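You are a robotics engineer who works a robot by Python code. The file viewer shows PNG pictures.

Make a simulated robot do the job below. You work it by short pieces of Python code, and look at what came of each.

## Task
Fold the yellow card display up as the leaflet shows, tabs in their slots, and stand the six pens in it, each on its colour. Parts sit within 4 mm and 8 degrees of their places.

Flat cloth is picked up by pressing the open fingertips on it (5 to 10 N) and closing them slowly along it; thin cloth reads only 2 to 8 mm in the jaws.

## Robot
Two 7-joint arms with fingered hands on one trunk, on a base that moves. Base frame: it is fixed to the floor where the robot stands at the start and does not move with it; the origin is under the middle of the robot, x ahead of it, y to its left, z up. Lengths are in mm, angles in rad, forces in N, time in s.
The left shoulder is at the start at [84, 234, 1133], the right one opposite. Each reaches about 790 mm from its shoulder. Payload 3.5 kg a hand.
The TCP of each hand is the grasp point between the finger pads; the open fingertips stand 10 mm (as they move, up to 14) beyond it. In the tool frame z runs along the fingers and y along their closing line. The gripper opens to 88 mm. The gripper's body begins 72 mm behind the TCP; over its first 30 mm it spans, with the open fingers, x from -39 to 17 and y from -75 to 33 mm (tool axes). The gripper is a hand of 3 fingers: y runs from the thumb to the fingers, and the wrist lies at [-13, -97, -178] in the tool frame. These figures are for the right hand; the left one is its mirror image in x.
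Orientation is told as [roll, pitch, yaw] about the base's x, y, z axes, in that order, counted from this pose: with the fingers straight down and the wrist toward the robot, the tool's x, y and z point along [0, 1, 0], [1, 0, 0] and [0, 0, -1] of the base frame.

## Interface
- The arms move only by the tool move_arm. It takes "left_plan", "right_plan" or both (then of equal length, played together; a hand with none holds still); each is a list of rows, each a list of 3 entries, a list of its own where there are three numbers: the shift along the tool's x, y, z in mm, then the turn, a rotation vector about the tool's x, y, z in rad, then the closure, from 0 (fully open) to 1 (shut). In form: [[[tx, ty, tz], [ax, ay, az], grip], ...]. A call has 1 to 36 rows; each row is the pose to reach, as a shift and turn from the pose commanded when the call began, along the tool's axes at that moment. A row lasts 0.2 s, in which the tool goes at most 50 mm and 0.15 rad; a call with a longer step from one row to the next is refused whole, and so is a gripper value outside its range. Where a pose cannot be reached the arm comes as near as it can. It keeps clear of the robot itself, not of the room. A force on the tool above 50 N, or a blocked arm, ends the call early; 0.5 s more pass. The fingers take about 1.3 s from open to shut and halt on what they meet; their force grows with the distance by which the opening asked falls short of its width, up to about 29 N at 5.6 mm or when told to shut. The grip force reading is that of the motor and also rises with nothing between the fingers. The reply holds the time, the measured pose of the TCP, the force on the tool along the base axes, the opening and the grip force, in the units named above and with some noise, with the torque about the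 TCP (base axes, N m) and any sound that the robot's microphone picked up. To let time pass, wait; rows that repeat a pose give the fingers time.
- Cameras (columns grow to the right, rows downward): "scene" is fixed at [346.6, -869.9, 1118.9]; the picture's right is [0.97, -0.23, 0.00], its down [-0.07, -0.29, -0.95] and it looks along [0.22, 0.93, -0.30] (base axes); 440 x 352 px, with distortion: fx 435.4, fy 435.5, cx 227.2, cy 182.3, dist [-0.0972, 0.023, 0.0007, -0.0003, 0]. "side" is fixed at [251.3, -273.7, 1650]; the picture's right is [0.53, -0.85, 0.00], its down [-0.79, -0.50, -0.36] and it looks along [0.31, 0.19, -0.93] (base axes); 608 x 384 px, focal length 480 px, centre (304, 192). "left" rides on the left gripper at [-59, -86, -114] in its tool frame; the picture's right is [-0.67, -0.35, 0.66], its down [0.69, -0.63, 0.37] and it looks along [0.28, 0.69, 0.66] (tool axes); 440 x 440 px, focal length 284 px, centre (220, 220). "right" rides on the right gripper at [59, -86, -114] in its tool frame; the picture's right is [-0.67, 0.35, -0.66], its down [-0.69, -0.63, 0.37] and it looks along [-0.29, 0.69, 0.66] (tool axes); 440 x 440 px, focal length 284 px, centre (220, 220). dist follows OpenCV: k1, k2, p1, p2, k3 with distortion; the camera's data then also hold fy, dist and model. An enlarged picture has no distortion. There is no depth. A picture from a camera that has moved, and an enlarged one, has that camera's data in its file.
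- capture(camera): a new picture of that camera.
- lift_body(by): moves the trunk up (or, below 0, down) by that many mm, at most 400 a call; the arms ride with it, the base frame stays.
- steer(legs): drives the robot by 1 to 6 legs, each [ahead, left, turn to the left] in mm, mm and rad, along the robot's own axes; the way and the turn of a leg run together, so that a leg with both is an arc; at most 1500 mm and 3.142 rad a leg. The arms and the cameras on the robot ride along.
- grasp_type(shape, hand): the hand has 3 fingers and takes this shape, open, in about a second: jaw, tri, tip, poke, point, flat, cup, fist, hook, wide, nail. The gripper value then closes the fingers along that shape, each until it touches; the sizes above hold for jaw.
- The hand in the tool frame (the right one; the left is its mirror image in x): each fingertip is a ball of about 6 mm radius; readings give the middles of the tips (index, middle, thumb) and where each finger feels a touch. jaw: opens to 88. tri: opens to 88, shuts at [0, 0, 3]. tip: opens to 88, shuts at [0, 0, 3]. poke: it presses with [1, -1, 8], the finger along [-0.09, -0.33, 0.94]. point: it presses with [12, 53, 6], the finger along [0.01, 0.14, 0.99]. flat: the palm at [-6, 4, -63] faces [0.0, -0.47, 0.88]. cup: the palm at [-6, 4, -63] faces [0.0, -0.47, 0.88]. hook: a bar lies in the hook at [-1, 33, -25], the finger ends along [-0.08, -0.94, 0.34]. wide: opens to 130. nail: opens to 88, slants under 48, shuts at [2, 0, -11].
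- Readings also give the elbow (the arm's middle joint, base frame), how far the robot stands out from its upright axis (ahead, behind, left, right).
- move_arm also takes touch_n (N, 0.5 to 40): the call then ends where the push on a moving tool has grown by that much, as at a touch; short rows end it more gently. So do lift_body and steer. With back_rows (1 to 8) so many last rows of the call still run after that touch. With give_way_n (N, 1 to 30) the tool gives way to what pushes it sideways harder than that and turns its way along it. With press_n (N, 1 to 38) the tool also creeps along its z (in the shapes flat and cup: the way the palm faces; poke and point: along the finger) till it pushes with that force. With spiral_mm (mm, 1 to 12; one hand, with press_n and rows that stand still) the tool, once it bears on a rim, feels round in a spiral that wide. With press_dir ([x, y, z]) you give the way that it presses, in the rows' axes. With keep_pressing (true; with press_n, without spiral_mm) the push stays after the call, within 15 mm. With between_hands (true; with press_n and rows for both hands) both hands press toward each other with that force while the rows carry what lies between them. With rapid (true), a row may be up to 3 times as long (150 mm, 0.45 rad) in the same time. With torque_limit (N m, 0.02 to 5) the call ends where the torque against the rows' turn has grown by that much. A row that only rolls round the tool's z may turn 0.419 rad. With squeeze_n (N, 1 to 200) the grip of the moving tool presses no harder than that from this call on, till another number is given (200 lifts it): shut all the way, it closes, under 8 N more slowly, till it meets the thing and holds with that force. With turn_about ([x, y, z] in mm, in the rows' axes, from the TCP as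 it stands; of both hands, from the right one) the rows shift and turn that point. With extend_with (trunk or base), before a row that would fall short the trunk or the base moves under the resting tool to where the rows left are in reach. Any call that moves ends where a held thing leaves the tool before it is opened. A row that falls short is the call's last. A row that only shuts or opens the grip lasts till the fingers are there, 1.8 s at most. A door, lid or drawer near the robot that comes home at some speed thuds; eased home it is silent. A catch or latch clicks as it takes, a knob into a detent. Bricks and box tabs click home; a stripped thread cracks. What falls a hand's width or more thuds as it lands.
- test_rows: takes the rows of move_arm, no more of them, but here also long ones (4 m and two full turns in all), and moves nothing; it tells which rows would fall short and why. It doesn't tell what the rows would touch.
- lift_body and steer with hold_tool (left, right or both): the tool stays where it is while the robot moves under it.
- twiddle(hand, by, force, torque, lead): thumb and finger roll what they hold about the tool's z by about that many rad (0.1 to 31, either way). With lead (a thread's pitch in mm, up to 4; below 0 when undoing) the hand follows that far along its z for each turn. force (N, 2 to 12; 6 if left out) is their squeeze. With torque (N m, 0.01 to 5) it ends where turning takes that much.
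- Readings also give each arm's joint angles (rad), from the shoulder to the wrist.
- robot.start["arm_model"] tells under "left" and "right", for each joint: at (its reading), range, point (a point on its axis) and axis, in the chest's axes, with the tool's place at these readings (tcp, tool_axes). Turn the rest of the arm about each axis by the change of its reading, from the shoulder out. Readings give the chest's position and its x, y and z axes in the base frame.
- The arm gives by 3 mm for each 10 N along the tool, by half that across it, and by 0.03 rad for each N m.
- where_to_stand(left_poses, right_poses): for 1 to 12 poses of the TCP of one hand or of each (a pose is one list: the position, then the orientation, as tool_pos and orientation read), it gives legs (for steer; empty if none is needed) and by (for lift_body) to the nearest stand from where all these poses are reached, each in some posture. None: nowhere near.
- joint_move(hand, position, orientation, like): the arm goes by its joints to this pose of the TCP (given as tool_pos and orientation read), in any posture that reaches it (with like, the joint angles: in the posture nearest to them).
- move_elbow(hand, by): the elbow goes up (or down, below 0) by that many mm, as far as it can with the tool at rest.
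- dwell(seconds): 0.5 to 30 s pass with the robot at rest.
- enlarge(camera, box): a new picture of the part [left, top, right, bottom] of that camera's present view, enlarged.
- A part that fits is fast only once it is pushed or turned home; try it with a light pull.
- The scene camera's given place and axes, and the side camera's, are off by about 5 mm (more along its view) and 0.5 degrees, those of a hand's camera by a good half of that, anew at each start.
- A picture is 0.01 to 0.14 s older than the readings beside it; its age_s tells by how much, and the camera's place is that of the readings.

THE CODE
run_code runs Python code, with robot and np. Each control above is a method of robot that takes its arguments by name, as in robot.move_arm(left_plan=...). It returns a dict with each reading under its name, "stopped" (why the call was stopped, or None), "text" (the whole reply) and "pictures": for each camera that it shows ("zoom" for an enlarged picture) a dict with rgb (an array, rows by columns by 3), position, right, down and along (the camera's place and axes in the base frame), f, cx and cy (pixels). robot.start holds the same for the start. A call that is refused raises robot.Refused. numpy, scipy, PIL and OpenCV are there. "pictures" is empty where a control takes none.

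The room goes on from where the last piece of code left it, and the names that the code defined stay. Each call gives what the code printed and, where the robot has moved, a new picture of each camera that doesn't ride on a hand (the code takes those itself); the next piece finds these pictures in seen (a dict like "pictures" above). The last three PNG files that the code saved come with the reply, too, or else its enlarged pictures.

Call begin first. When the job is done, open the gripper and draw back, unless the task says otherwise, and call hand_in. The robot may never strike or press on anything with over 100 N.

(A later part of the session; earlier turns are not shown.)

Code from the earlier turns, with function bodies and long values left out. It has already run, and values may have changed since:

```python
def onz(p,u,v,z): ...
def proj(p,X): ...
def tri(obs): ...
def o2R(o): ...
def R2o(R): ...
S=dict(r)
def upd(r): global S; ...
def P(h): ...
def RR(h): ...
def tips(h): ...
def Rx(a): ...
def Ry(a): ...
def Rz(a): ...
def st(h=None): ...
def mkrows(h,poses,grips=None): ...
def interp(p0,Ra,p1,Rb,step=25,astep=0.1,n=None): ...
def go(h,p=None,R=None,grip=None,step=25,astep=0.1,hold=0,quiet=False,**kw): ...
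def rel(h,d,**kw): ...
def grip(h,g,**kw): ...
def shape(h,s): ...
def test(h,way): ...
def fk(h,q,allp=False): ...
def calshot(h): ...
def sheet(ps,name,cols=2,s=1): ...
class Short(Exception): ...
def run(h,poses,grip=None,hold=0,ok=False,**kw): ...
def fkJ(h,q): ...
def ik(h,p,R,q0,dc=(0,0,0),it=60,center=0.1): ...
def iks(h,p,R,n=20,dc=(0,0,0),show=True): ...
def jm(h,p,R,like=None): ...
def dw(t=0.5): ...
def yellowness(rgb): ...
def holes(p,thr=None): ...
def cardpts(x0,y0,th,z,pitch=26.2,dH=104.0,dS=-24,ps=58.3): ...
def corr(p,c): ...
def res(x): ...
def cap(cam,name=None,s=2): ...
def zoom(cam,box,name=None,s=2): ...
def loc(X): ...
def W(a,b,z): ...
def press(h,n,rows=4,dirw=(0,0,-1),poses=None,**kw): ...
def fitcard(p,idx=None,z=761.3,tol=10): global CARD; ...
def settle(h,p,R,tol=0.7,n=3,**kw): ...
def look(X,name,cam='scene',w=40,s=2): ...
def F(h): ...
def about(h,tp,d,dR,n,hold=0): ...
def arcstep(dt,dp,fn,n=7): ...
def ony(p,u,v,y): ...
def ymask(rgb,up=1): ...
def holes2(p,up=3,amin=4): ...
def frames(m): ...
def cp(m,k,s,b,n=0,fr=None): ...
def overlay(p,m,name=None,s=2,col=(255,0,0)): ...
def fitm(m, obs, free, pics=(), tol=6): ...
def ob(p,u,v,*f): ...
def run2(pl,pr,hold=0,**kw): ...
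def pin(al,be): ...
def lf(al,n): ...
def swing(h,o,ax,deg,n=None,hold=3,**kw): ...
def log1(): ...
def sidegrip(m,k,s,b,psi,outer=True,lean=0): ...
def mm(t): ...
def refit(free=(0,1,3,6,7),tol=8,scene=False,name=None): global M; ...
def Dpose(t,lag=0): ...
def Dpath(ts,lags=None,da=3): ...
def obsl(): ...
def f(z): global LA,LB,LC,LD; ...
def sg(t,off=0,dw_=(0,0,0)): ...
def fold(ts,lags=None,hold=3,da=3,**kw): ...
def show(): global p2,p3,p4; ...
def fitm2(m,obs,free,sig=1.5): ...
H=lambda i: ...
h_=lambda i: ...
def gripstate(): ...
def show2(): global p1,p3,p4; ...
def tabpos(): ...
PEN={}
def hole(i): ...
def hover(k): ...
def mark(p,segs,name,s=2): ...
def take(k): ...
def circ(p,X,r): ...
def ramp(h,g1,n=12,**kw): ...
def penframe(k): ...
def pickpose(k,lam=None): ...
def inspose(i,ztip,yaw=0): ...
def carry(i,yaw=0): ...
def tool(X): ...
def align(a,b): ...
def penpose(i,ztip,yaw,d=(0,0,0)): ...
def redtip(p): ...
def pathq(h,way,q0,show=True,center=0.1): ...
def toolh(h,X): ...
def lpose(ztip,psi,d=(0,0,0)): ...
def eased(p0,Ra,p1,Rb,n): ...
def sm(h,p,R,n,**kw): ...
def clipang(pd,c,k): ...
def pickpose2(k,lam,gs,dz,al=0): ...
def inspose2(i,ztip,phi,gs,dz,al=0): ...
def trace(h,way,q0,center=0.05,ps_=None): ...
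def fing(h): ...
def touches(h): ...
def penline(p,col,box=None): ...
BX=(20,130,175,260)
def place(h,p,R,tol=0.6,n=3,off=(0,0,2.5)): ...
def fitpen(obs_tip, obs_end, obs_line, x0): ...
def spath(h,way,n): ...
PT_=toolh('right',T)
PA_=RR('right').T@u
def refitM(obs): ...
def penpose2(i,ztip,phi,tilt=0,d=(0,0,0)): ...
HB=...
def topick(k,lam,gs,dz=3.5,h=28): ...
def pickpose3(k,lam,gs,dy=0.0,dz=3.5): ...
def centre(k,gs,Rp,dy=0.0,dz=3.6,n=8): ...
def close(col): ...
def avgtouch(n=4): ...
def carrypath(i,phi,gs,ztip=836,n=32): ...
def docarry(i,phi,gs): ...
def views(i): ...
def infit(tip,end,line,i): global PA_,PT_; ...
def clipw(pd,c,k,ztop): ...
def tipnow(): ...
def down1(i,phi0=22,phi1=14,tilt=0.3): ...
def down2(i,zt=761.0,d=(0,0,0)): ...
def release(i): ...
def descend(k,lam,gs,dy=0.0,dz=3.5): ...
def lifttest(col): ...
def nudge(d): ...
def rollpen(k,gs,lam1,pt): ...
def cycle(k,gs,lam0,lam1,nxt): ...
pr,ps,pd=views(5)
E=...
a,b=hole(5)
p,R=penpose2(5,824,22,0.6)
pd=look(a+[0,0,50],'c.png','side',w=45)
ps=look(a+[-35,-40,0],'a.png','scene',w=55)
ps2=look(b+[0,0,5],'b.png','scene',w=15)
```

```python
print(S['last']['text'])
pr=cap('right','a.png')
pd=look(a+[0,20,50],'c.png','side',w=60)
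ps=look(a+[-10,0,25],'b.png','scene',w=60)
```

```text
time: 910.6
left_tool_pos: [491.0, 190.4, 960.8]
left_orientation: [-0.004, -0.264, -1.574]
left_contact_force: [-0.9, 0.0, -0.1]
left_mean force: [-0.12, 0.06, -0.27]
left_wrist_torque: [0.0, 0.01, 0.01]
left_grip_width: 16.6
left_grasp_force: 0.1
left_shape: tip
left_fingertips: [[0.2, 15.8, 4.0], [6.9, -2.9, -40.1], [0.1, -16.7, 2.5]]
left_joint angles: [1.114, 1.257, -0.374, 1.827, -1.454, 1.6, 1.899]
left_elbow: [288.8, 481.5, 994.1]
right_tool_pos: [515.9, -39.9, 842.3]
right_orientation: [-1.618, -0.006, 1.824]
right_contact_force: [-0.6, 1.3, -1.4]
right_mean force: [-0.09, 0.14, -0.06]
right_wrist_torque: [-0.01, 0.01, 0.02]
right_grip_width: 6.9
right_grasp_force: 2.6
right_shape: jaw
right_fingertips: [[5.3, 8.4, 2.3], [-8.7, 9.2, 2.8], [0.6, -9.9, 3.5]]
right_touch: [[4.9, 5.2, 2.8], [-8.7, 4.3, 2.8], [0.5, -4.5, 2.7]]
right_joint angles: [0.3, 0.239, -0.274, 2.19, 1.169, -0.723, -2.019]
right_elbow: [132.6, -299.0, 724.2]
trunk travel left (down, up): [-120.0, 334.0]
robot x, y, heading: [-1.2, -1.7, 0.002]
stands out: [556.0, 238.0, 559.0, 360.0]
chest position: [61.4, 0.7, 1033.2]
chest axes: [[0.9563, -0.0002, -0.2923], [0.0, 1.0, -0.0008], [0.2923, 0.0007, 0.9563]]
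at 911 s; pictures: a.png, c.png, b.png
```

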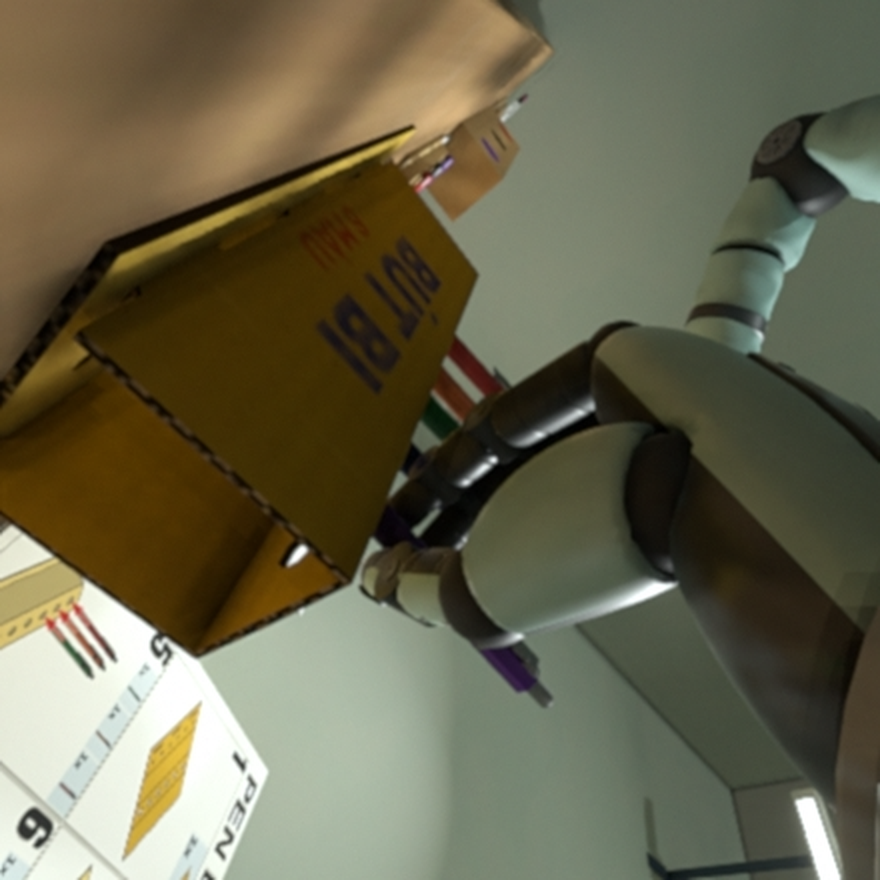

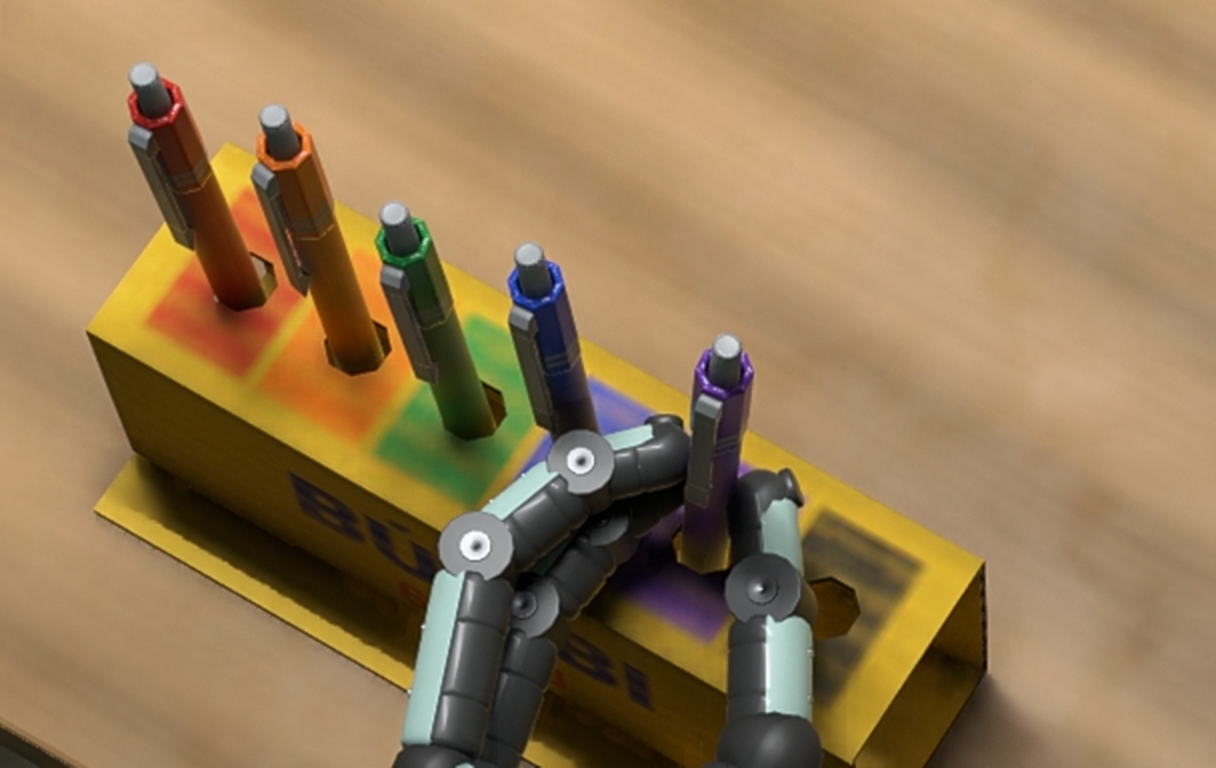

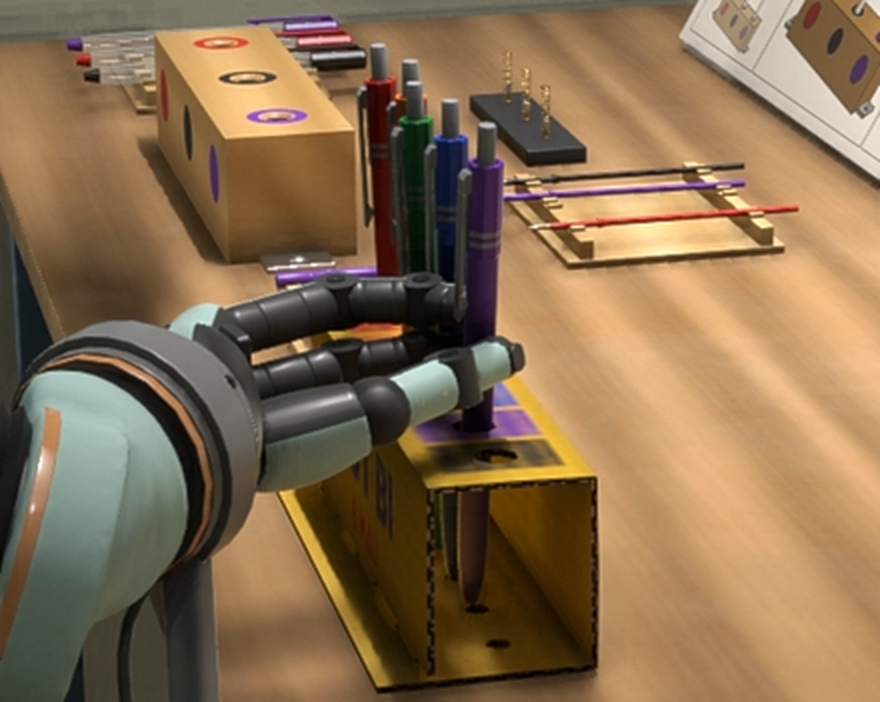

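```python
M=refitM([(5,0,ps2,411,395),(6,0,ps2,496,533),(6,1,ps,495,456),(1,1,pd,245,280),(2,1,pd,357,345),(3,1,pd,474,407),(6,1,pd,826,608),(5,1,pd,706,540)])
a,b=hole(5); print(a,b)
T,E=fitpen([(ps2,388,364)],[(pr,546,702),(ps,487,125),(pd,727,348)],[(pd,706,540),(ps,479,420),(ps2,398,100)],np.r_[516,-36,762,-1.5,1.5])
u=(E-T)/146.4; print(T,E,u,'at top hole',T+u*(817-T[2])/u[2]); print(toolh('right',T),RR('right').T@u,'before',PT_,PA_)
```

```text
[538.09   1.27 761.     1.11   0.     0.    90.41  88.21  90.85] maxres 0.40
[515.78 -38.17 817.15] [516.16 -38.17 761.  ]
T [515.7 -32.1 761.9] yaw -78.5 pitch 84.5 maxres 0.93
[515.7  -32.13 761.92] [518.49 -45.85 907.65] [ 0.02 -0.09  1.  ] at top hole [516.76 -37.31 817.  ]
[80.41  7.09 -2.04] [-1.   -0.09  0.04] before [81.15 -1.67 -2.86] [-1.    0.    0.06]
at 911 s; pictures: none, as the robot has not moved
```

```python
sm('right',P('right')+[0,0,6],RR('right'),4,hold=1); dw(0.5); st('right'); fing('right')
pr=cap('right')
ps2=look(b+[0,0,5],'a.png','scene',w=15)
pd=look(a+[0,0,50],'c.png','side',w=45)
ps=look(a+[-10,0,25],'b.png','scene',w=60)
```

```text
right [515.8 -39.9 850. ] rpy [-92.7  -0.3 104.5] F [-0.18, -0.08, 0.31] w 7.0 gf 2.6
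   ! ['right_touch: [[5.1, 4.5, 2.6], [-9.8, 3.3, 2.9], [0.4, -5.2, 3.4]]']
right w 7.0 gf 2.6 [[5.3, 8.4, 2.3], [-8.7, 9.2, 2.8], [0.0, -9.7, 3.2]] touch: [[5.1, 4.5, 2.6], [-9.8, 3.3, 2.9], [0.4, -5.2, 3.4]]
at 912 s; pictures: scene, side, a.png, c.png, b.png
```

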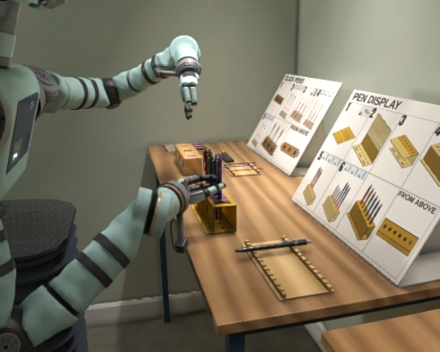

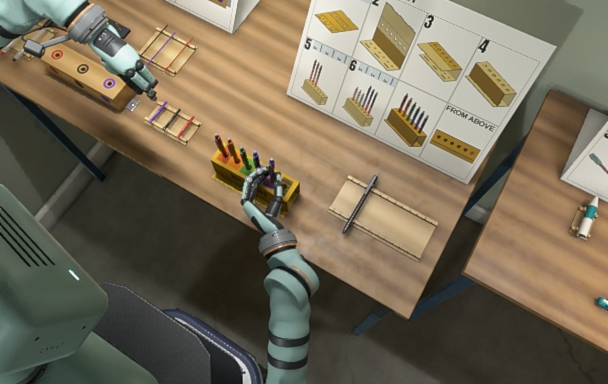

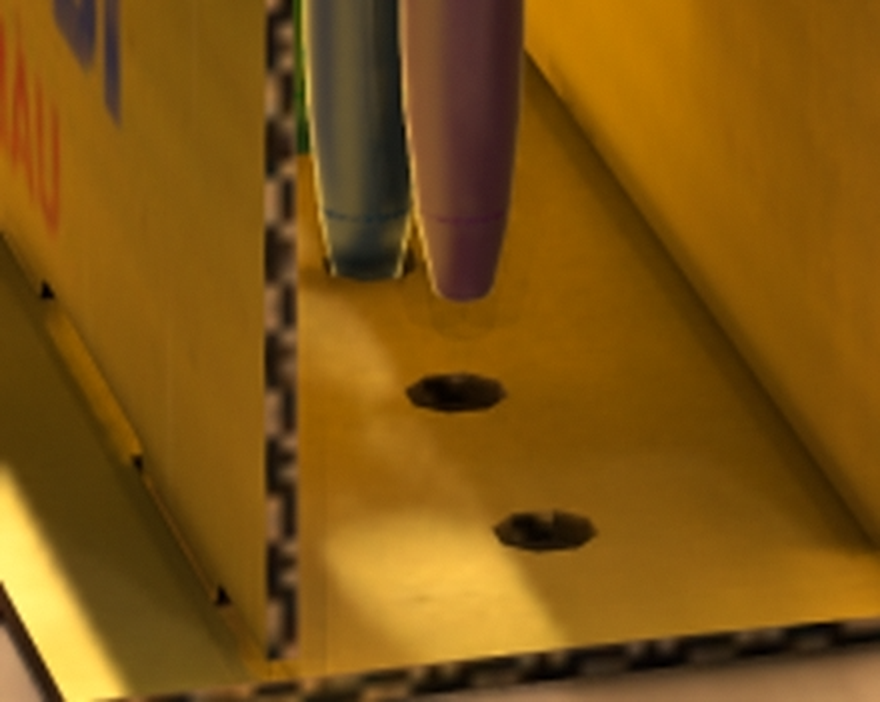

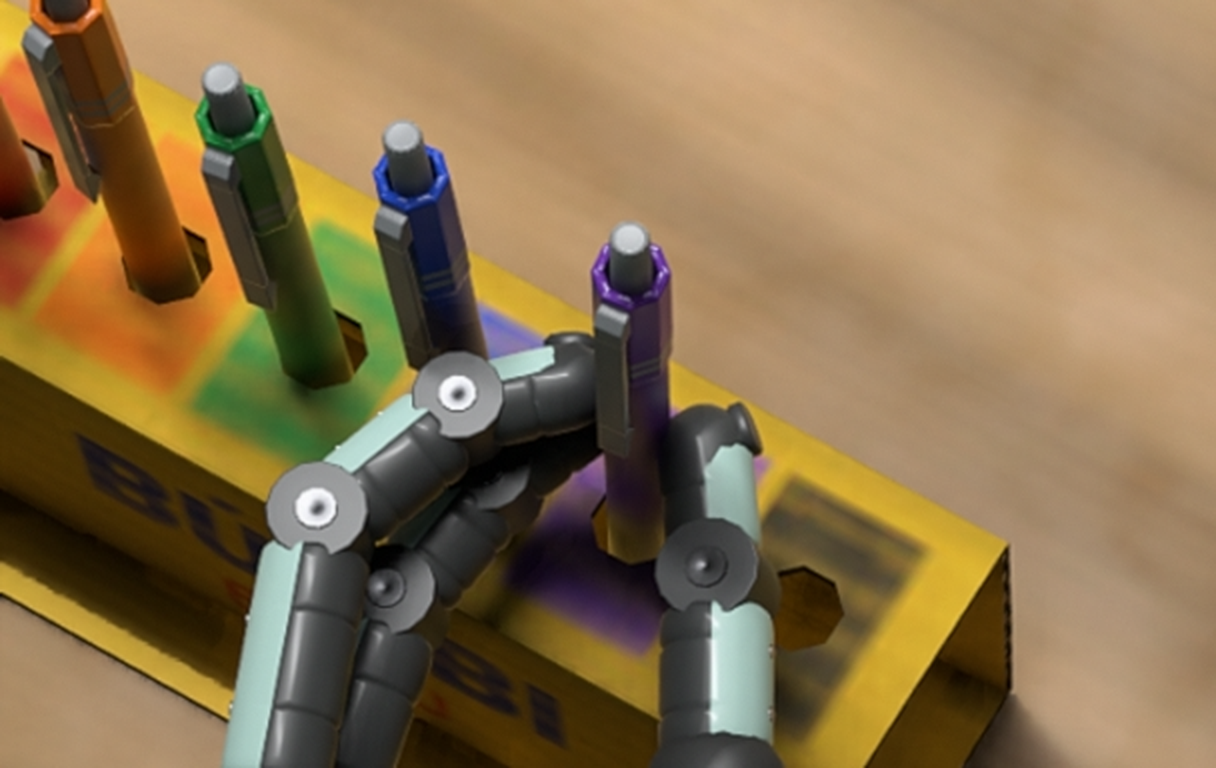

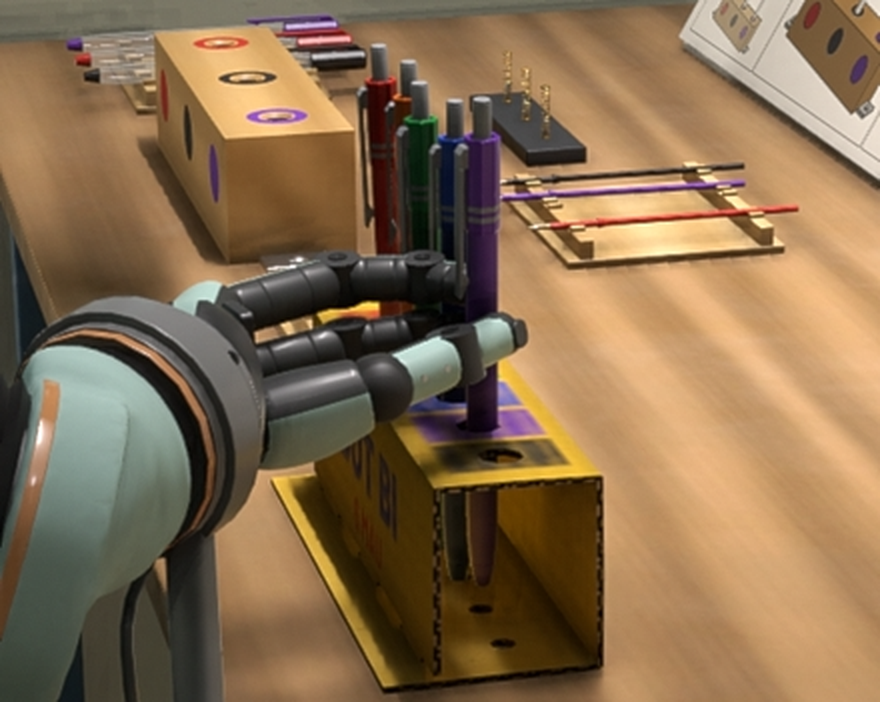

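```python
st('right')
M=refitM([(5,0,ps2,456,392),(6,0,ps2,545,531),(6,1,ps,501,455),(2,1,pd,167,262),(3,1,pd,323,347),(6,1,pd,800,608)])
a,b=hole(5); print(a,b)
T,E=fitpen([(ps2,462,293)],[(ps,482,98),(pd,629,240)],[(pd,637,530),(ps,483,420),(ps2,462,50)],np.r_[516,-36,769,-1.5,1.5])
u=(E-T)/146.4; print(T,E,u,'at top hole',T+u*(817-T[2])/u[2]); print(toolh('right',T),RR('right').T@u,'before',PT_,PA_)
```

```text
right [515.8 -39.9 850. ] rpy [-92.7  -0.3 104.5] F [-0.18, -0.08, 0.31] w 7.0 gf 2.6
   ! ['right_touch: [[5.1, 4.5, 2.6], [-9.8, 3.3, 2.9], [0.4, -5.2, 3.4]]']
[538.78   1.39 761.     1.84   0.     0.    90.41  88.21  90.85] maxres 0.38
[516.96 -38.33 817.15] [517.35 -38.32 761.  ]
T [518.4 -34.8 768.7] yaw -94.9 pitch 86.5 maxres 0.40
[518.38 -34.77 768.72] [517.62 -43.58 914.85] [-0.01 -0.06  1.  ] at top hole [518.13 -37.69 817.  ]
[81.39  3.83 -0.06] [-1.   -0.05  0.03] before [81.15 -1.67 -2.86] [-1.    0.    0.06]
at 912 s; pictures: none, as the robot has not moved
```

```python
PT_=toolh('right',T); PA_=RR('right').T@u
p,R=penpose2(5,767,13,0.2)
print([(p+R@x).round(1) for x in HB])
sm('right',p,R,6,hold=1,touch_n=2.5); dw(0.5); st('right'); print(tipnow(),b)
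ps2=look(b+[0,0,5],'a.png','scene',w=15)
pd=look(a+[0,0,50],'c.png','side',w=45)
ps=look(a+[-10,0,25],'b.png','scene',w=60)
```

```text
[array([ 410.4, -166. ,  775.8]), array([ 425.5, -168.7,  773.8]), array([ 433.4, -157.5,  781.8])]
right [514.9 -38.7 848. ] rpy [-91.4   2.8 104.6] F [-0.07, 0.24, -0.32] w 7.0 gf 2.6
   ! ['right_touch: [[5.6, 5.3, 3.5], [-9.1, 4.0, 2.7], [-0.1, -5.1, 2.9]]']
[516.8 -38.3 766.5] [517.35 -38.32 761.  ]
at 914 s; pictures: scene, side, a.png, c.png, b.png
```

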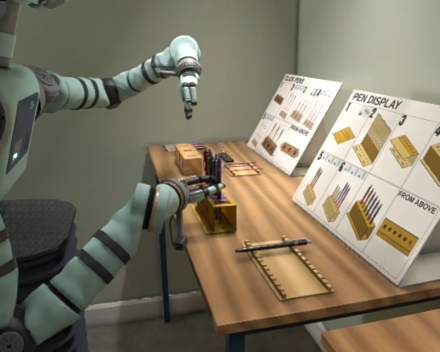

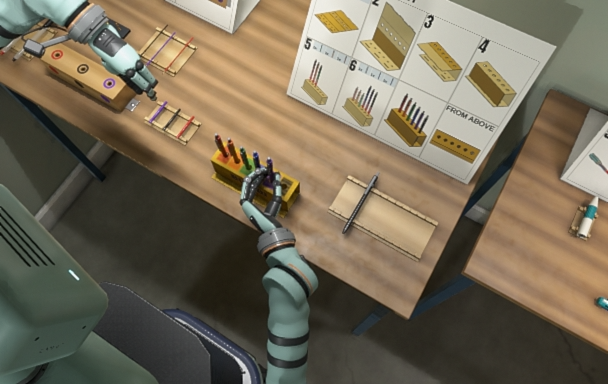

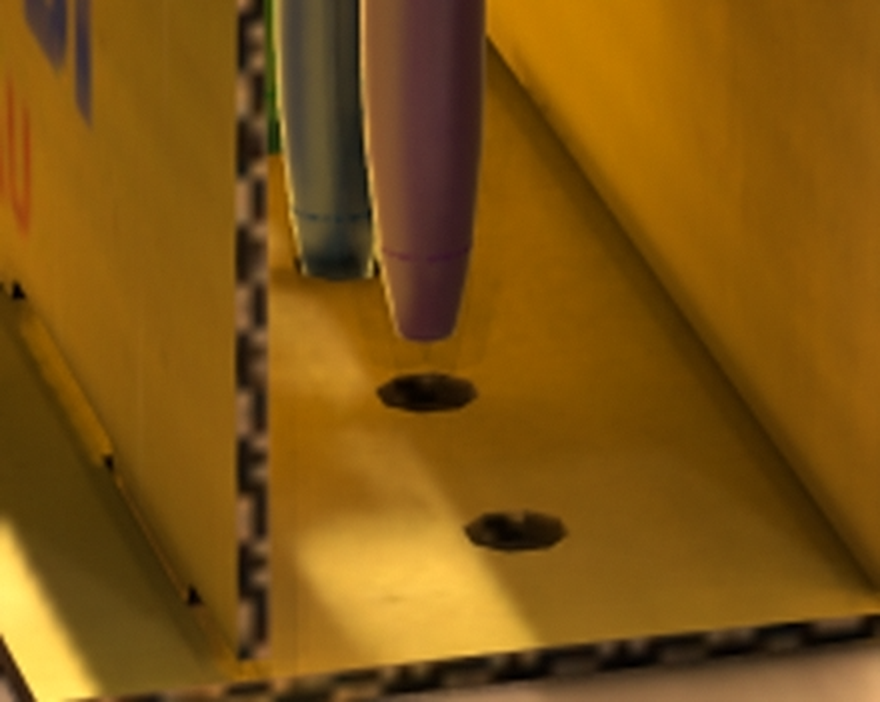

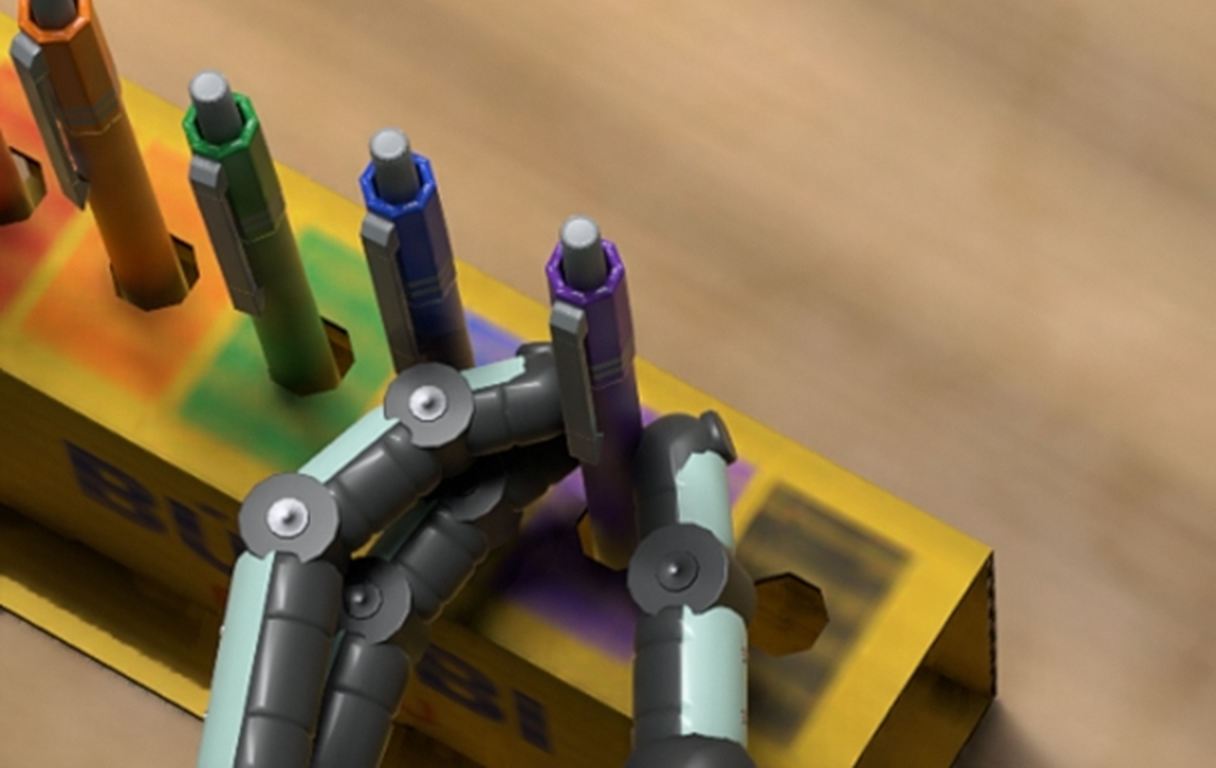

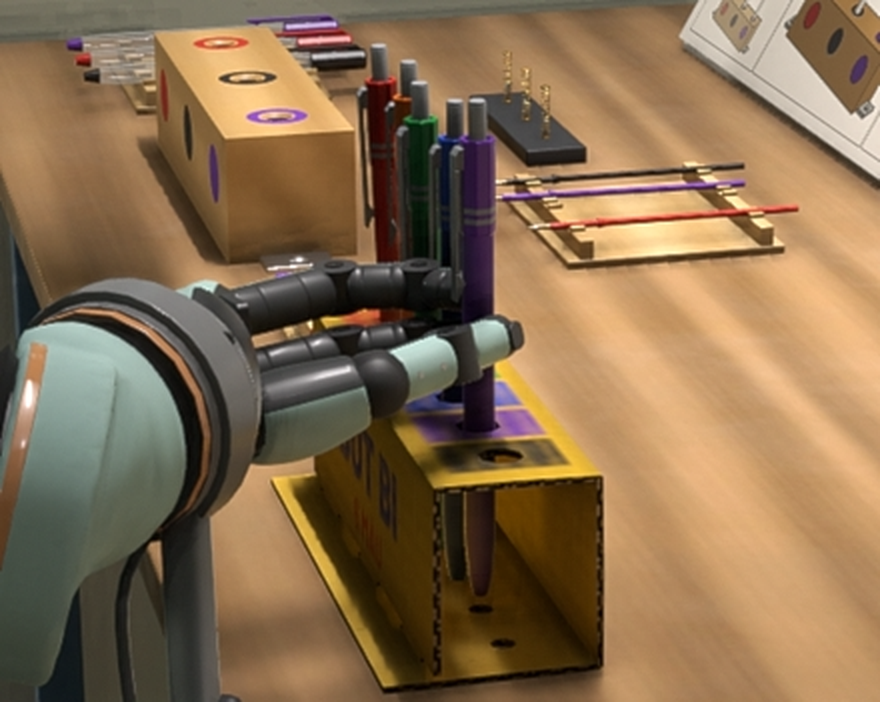

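```python
down2(5,762.3,np.array([0.2,0,0]))
ps2=look(b+[0,0,5],'a.png','scene',w=15)
```

```text
right [516.1 -38.9 843.5] rpy [-91.4   2.8 104.7] F [-0.24, -0.06, 0.01] w 7.0 gf 2.7
   ! ['right_touch: [[5.3, 4.6, 3.6], [-9.3, 4.1, 3.9], [0.3, -5.6, 2.6]]']
[518.  -38.6 762. ] [517.35 -38.32 761.  ]
at 916 s; pictures: scene, side, a.png
```

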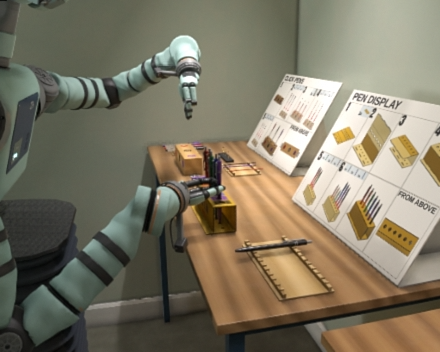

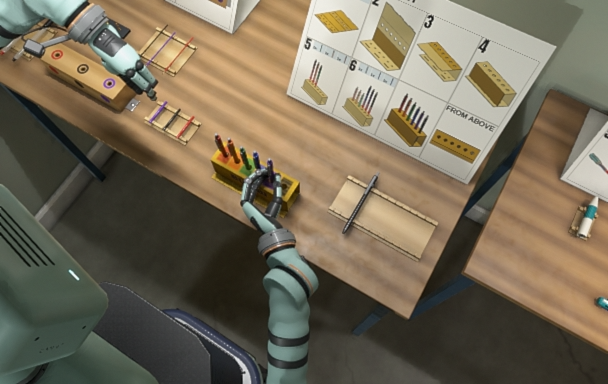

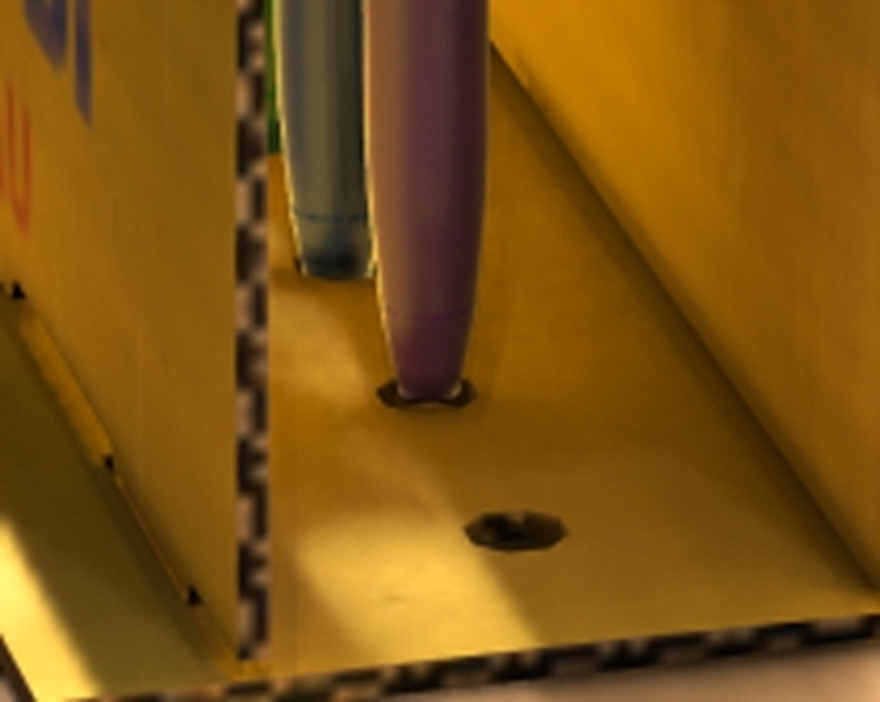

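```python
down2(5,760.6)
ps2=look(b+[0,0,5],'a.png','scene',w=15)
```

```text
right [516.  -39.4 841.9] rpy [-91.4   2.8 104.7] F [-0.1, -0.25, -0.05] w 7.0 gf 2.5
   ! ['right_touch: [[4.9, 4.0, 3.4], [-8.2, 4.5, 3.4], [0.3, -5.1, 3.2]]']
[517.9 -39.1 760.4] [517.35 -38.32 761.  ]
at 918 s; pictures: scene, side, a.png
```

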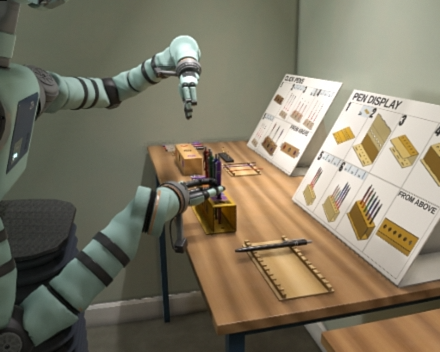

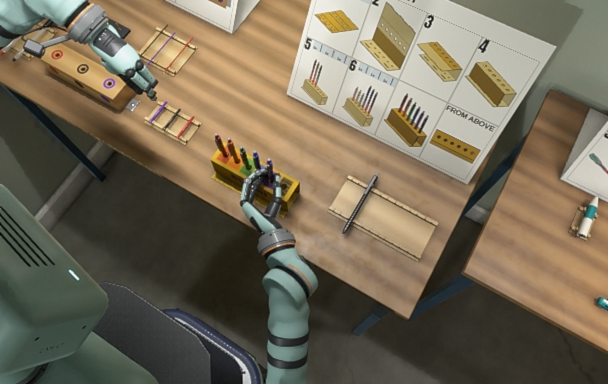

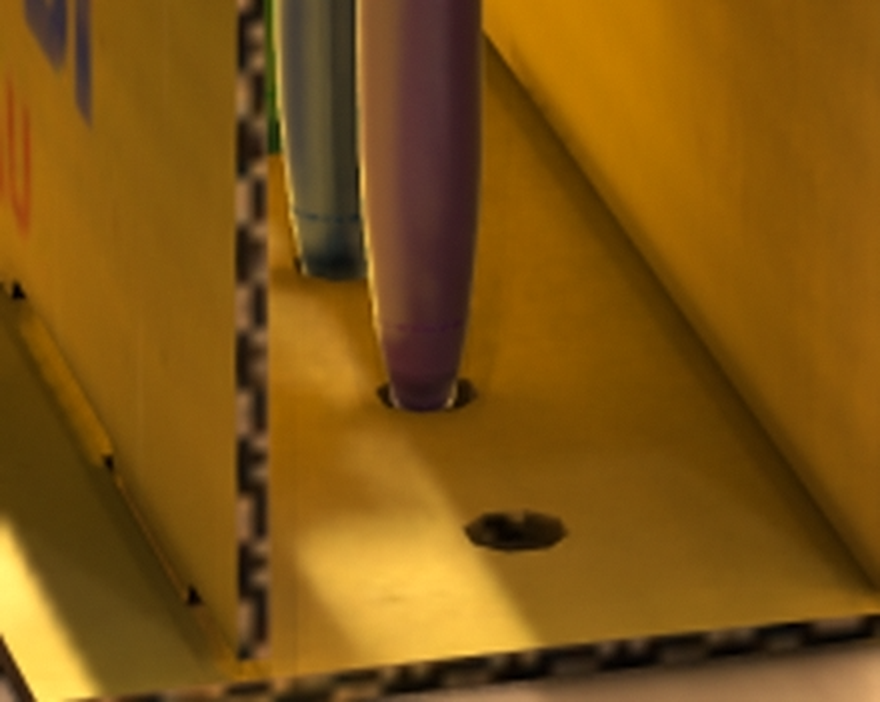

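```python
pd,ps=release(5)
ps2=look(b+[0,0,5],'a.png','scene',w=15)
```

```text
right [516.  -39.4 841.9] rpy [-91.4   2.8 104.7] F [0.05, 0.06, -0.07] w 11.0 gf 0.2
right w 11.5 gf 0.0 [[4.9, 12.1, 3.9], [-8.4, 11.5, 3.0], [0.1, -13.2, 2.8]] no touch
right [479.2 -47.8 845.9] rpy [-91.3   2.7 104.6] F [-0.8, 1.4, -0.2] w 11.5 gf 0.1
at 922 s; pictures: scene, side, c.png, b.png, a.png
```

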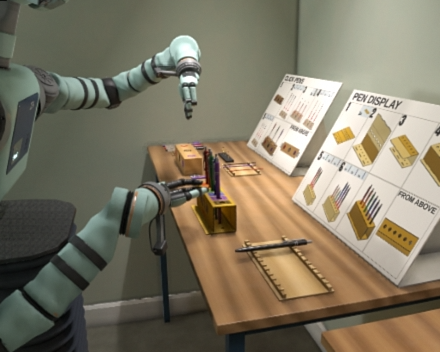

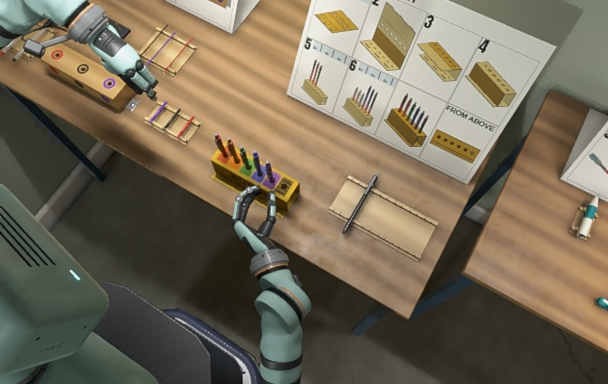

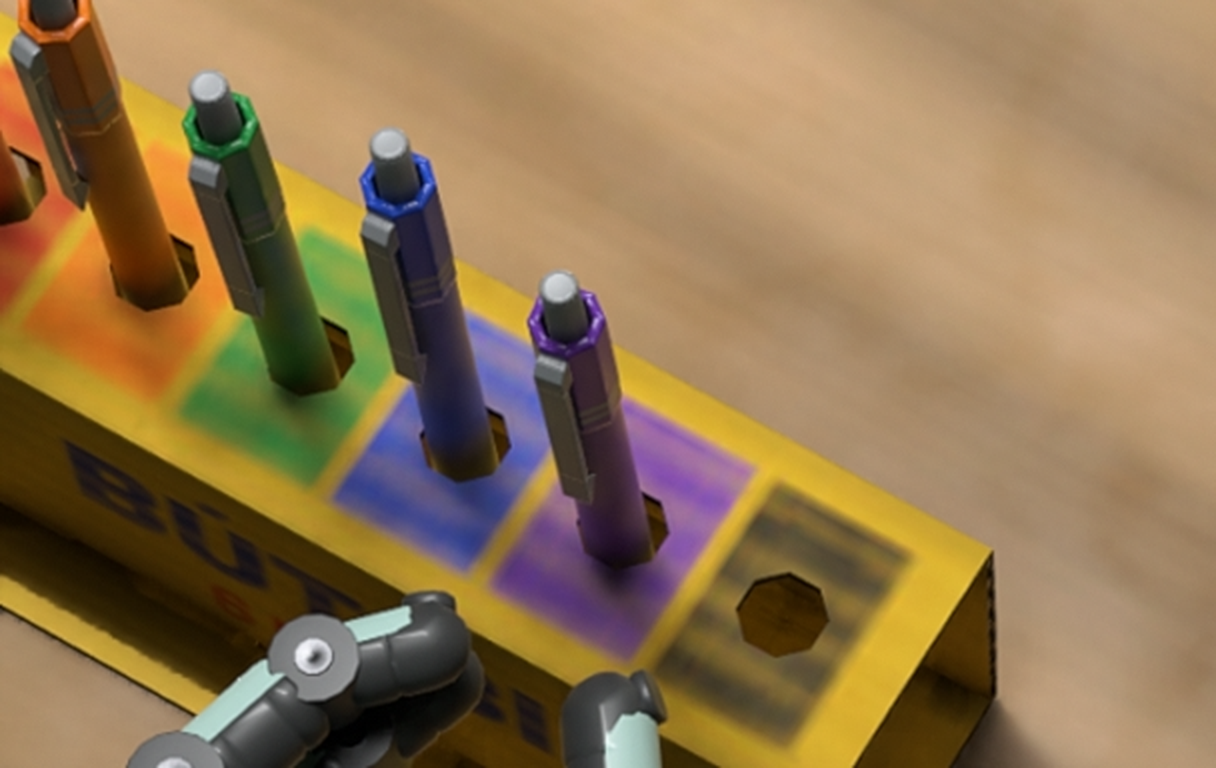

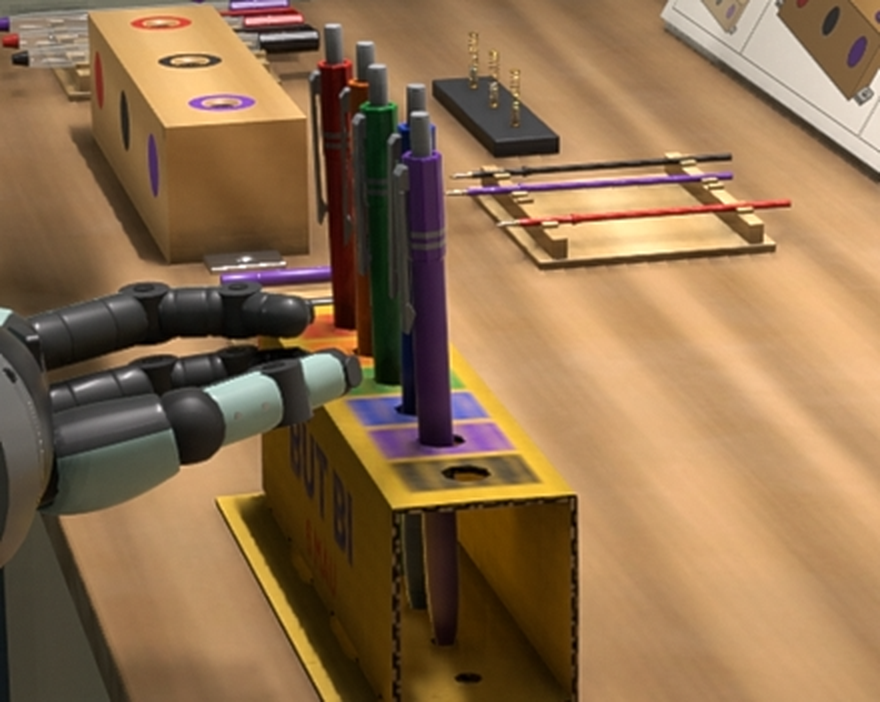

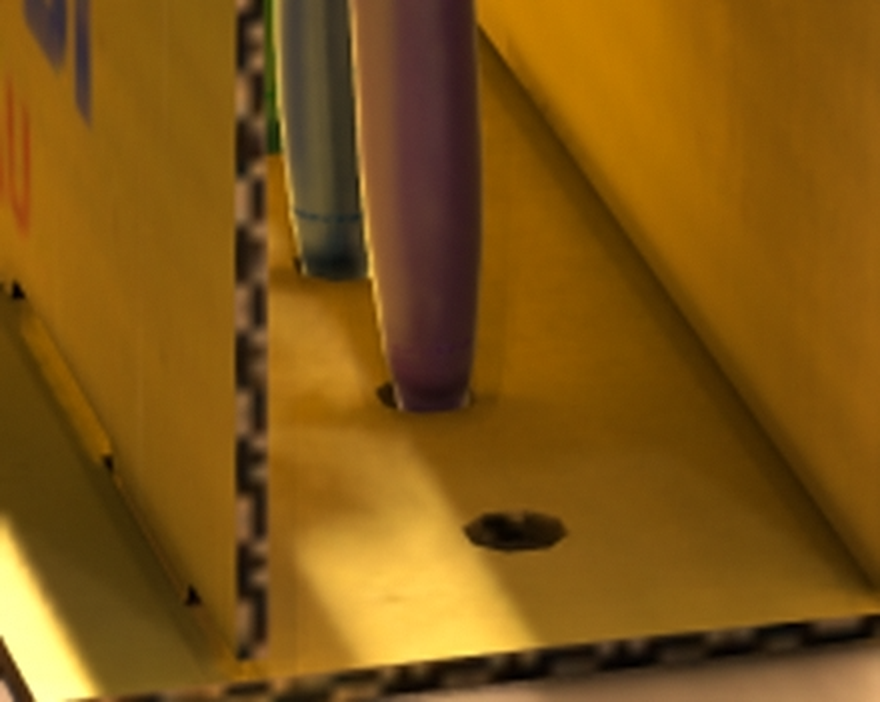

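```python
print(tri([(pd,560/2,288/2),(ps,420/2,114/2)]),clipw(pd,(568,325),(552,369),906.5))
pp,Rp=topick('black',-5,81)
segs=[list(PEN['black'])]
pr=cap('right'); mark(pr,segs,'a.png')
ps=look(pp-[5,0,0],'b.png','scene',w=55); mark(ps,segs,'b.png')
pd=look(pp-[5,0,0],'c.png','side',w=70); mark(pd,segs,'c.png')
```

```text
(array([512.1 , -38.29, 906.22]), [0.1, 0.1]) 189.3
right [ 591.7 -196.7  808.1] rpy [ 0.2  5.2 91.7] F [0.01, 0.07, 0.22] w 11.5 gf 0.2
[1.204, 0.878, -0.567, 1.384, 2.21, -1.862, -0.398]
at 929 s; pictures: scene, side, a.png, b.png, c.png
```

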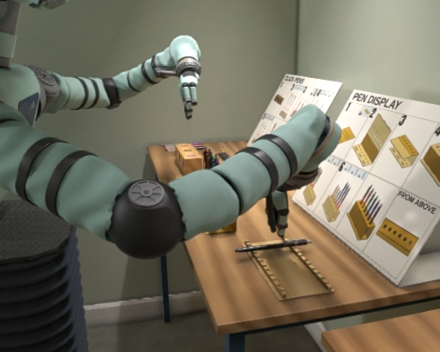

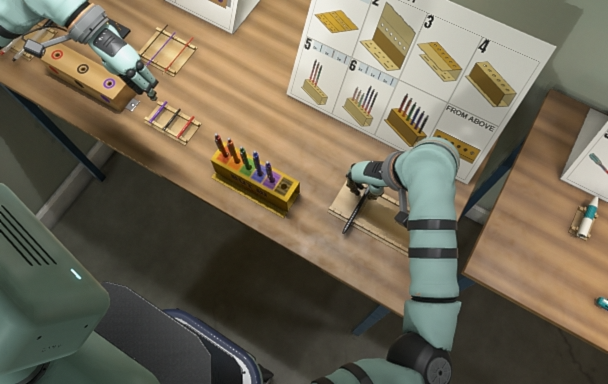

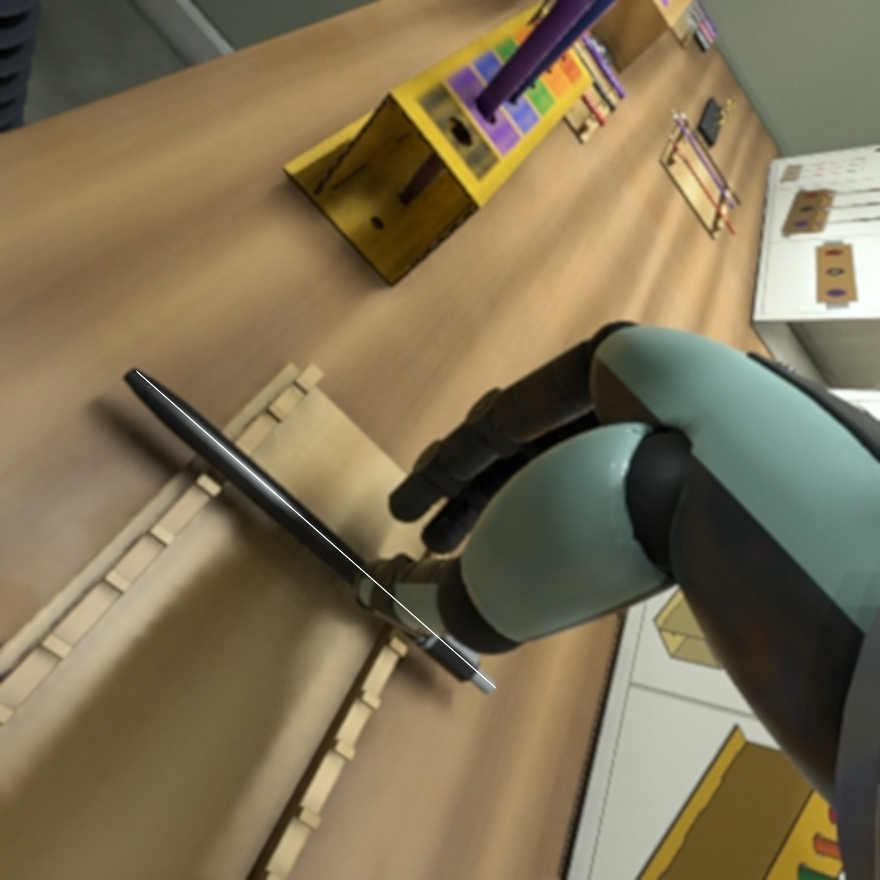

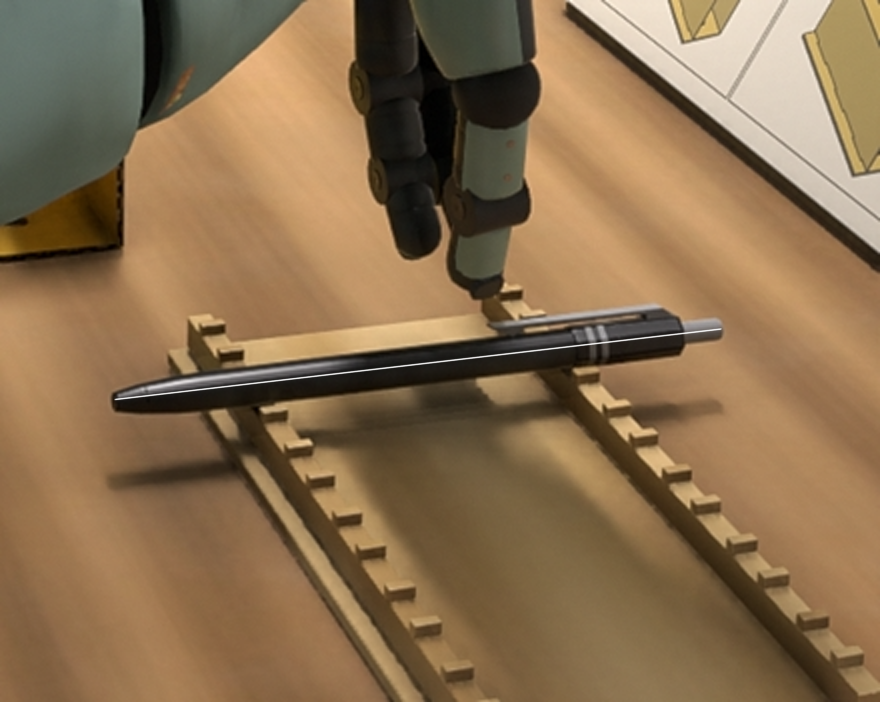

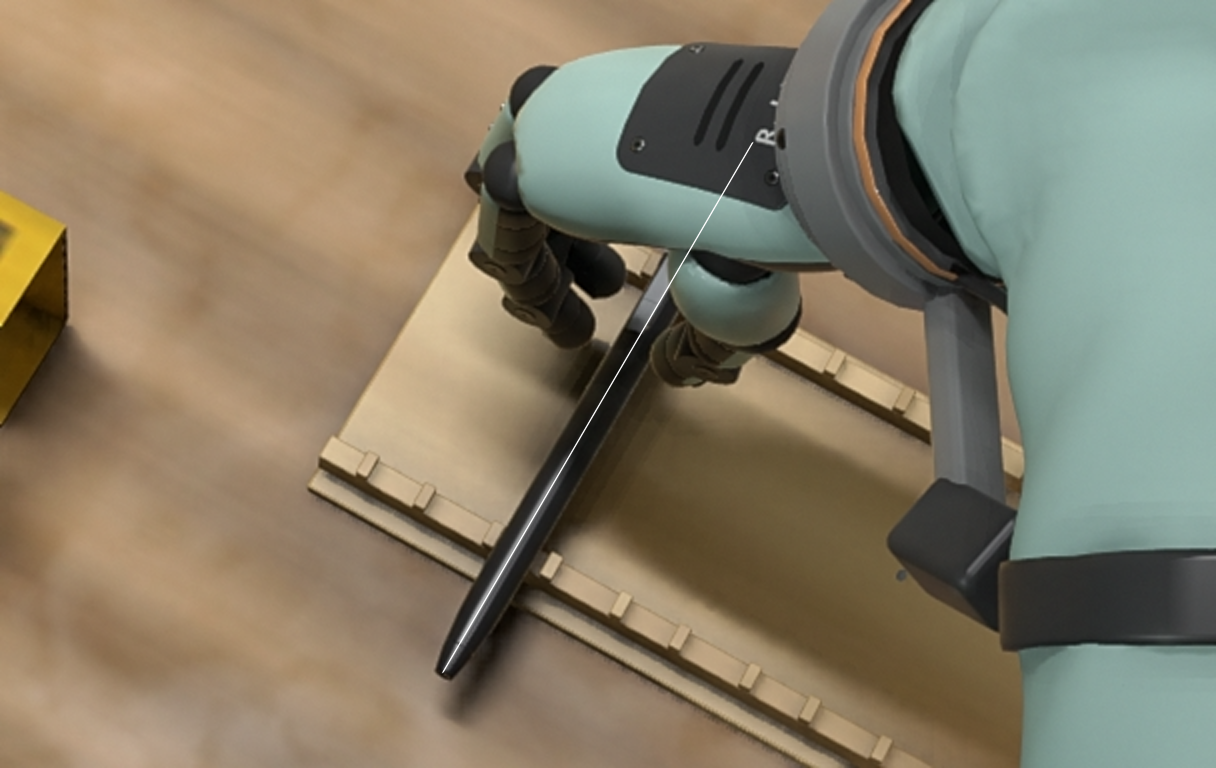

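```python
ramp('right',0.82,3); ramp('right',0.855,3); fing('right')
pp,Rp,ok=descend('black',-5,80,0.1,3.6)
print(penline(cap('right'),'black',BX))
if ok:
    close('black'); print(lifttest('black'))
pr=cap('right'); mark(pr,segs,'a.png')
ps=look(pp-[5,0,0],'b.png','scene',w=55); mark(ps,segs,'b.png')
```

```text
right [ 591.7 -196.8  808.1] rpy [ 0.2  5.2 91.7] F [-0.06, 0.15, -0.06] w 14.9 gf 0.0
right [ 591.7 -196.7  808.1] rpy [ 0.2  5.2 91.7] F [0.27, -0.26, -0.24] w 12.8 gf 0.0
right w 12.8 gf 0.0 [[4.6, 12.5, 3.0], [-9.1, 13.0, 3.0], [0.1, -13.2, 2.7]] no touch
pen in tool [-0.2  1.3  3.9] [-1.   -0.   -0.01]
pen in tool [-0.6  1.1  4.1] [-1.    0.01  0.  ]
pen in tool [-0.6  0.1  2.7] [-1.   -0.    0.01]
pen in tool [-0.7 -0.2  3.2] [-1.   -0.   -0.01]
(array([ 82.49, 166.63]), 43.92, array([124.6, 216.4]))
right [ 590.4 -197.2  779.6] rpy [ 0.7  5.  91.8] F [0.21, 0.17, 0.23] w 10.3 gf 0.1
right w 10.3 gf 0.2 [[5.3, 11.0, 2.9], [-9.0, 11.6, 3.4], [-0.5, -12.0, 2.6]] no touch
right [ 590.5 -197.3  779.6] rpy [ 0.7  5.1 91.8] F [-0.14, -0.09, 0.08] w 7.2 gf 0.1
   ! ['right_touch: [-, [-8.8, 3.9, 2.7], [-0.4, -5.7, 3.3]]']
right w 7.2 gf 0.1 [[4.8, 9.2, 3.7], [-9.4, 9.2, 3.7], [-1.0, -11.7, 3.2]] touch: [-, [-8.8, 3.9, 2.7], [-0.4, -5.7, 3.3]]
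right [ 590.4 -197.1  779.6] rpy [ 0.7  5.  91.8] F [0.06, -0.27, 0.26] w 7.4 gf 2.0
   ! ['right_touch: [[5.1, 4.5, 2.2], [-8.3, 3.8, 3.7], [0.1, -4.7, 1.8]]']
right w 7.4 gf 2.0 [[4.8, 9.1, 2.8], [-9.3, 9.4, 3.5], [-0.3, -10.2, 2.2]] touch: [[5.1, 4.5, 2.2], [-8.3, 3.8, 3.7], [0.1, -4.7, 1.8]]
(array([ 86.3 , 163.62]), 46.43, array([126.9, 214.2]))
(array([ 87.79, 162.09]), 47.51, array([131.5, 207.4]))
(array([ 87.89, 161.96]), 47.95, array([130.2, 206.5]))
touch [[5.1, 4.8, 2.9], [-9.1, 4.1, 2.8], [-0.2, -5.2, 2.0]] tips [[4.8, 9.1, 2.8], [-9.3, 9.4, 3.5], [-0.3, -10.2, 2.2]] w 7.7
True
at 947 s; pictures: scene, side, a.png, b.png
```

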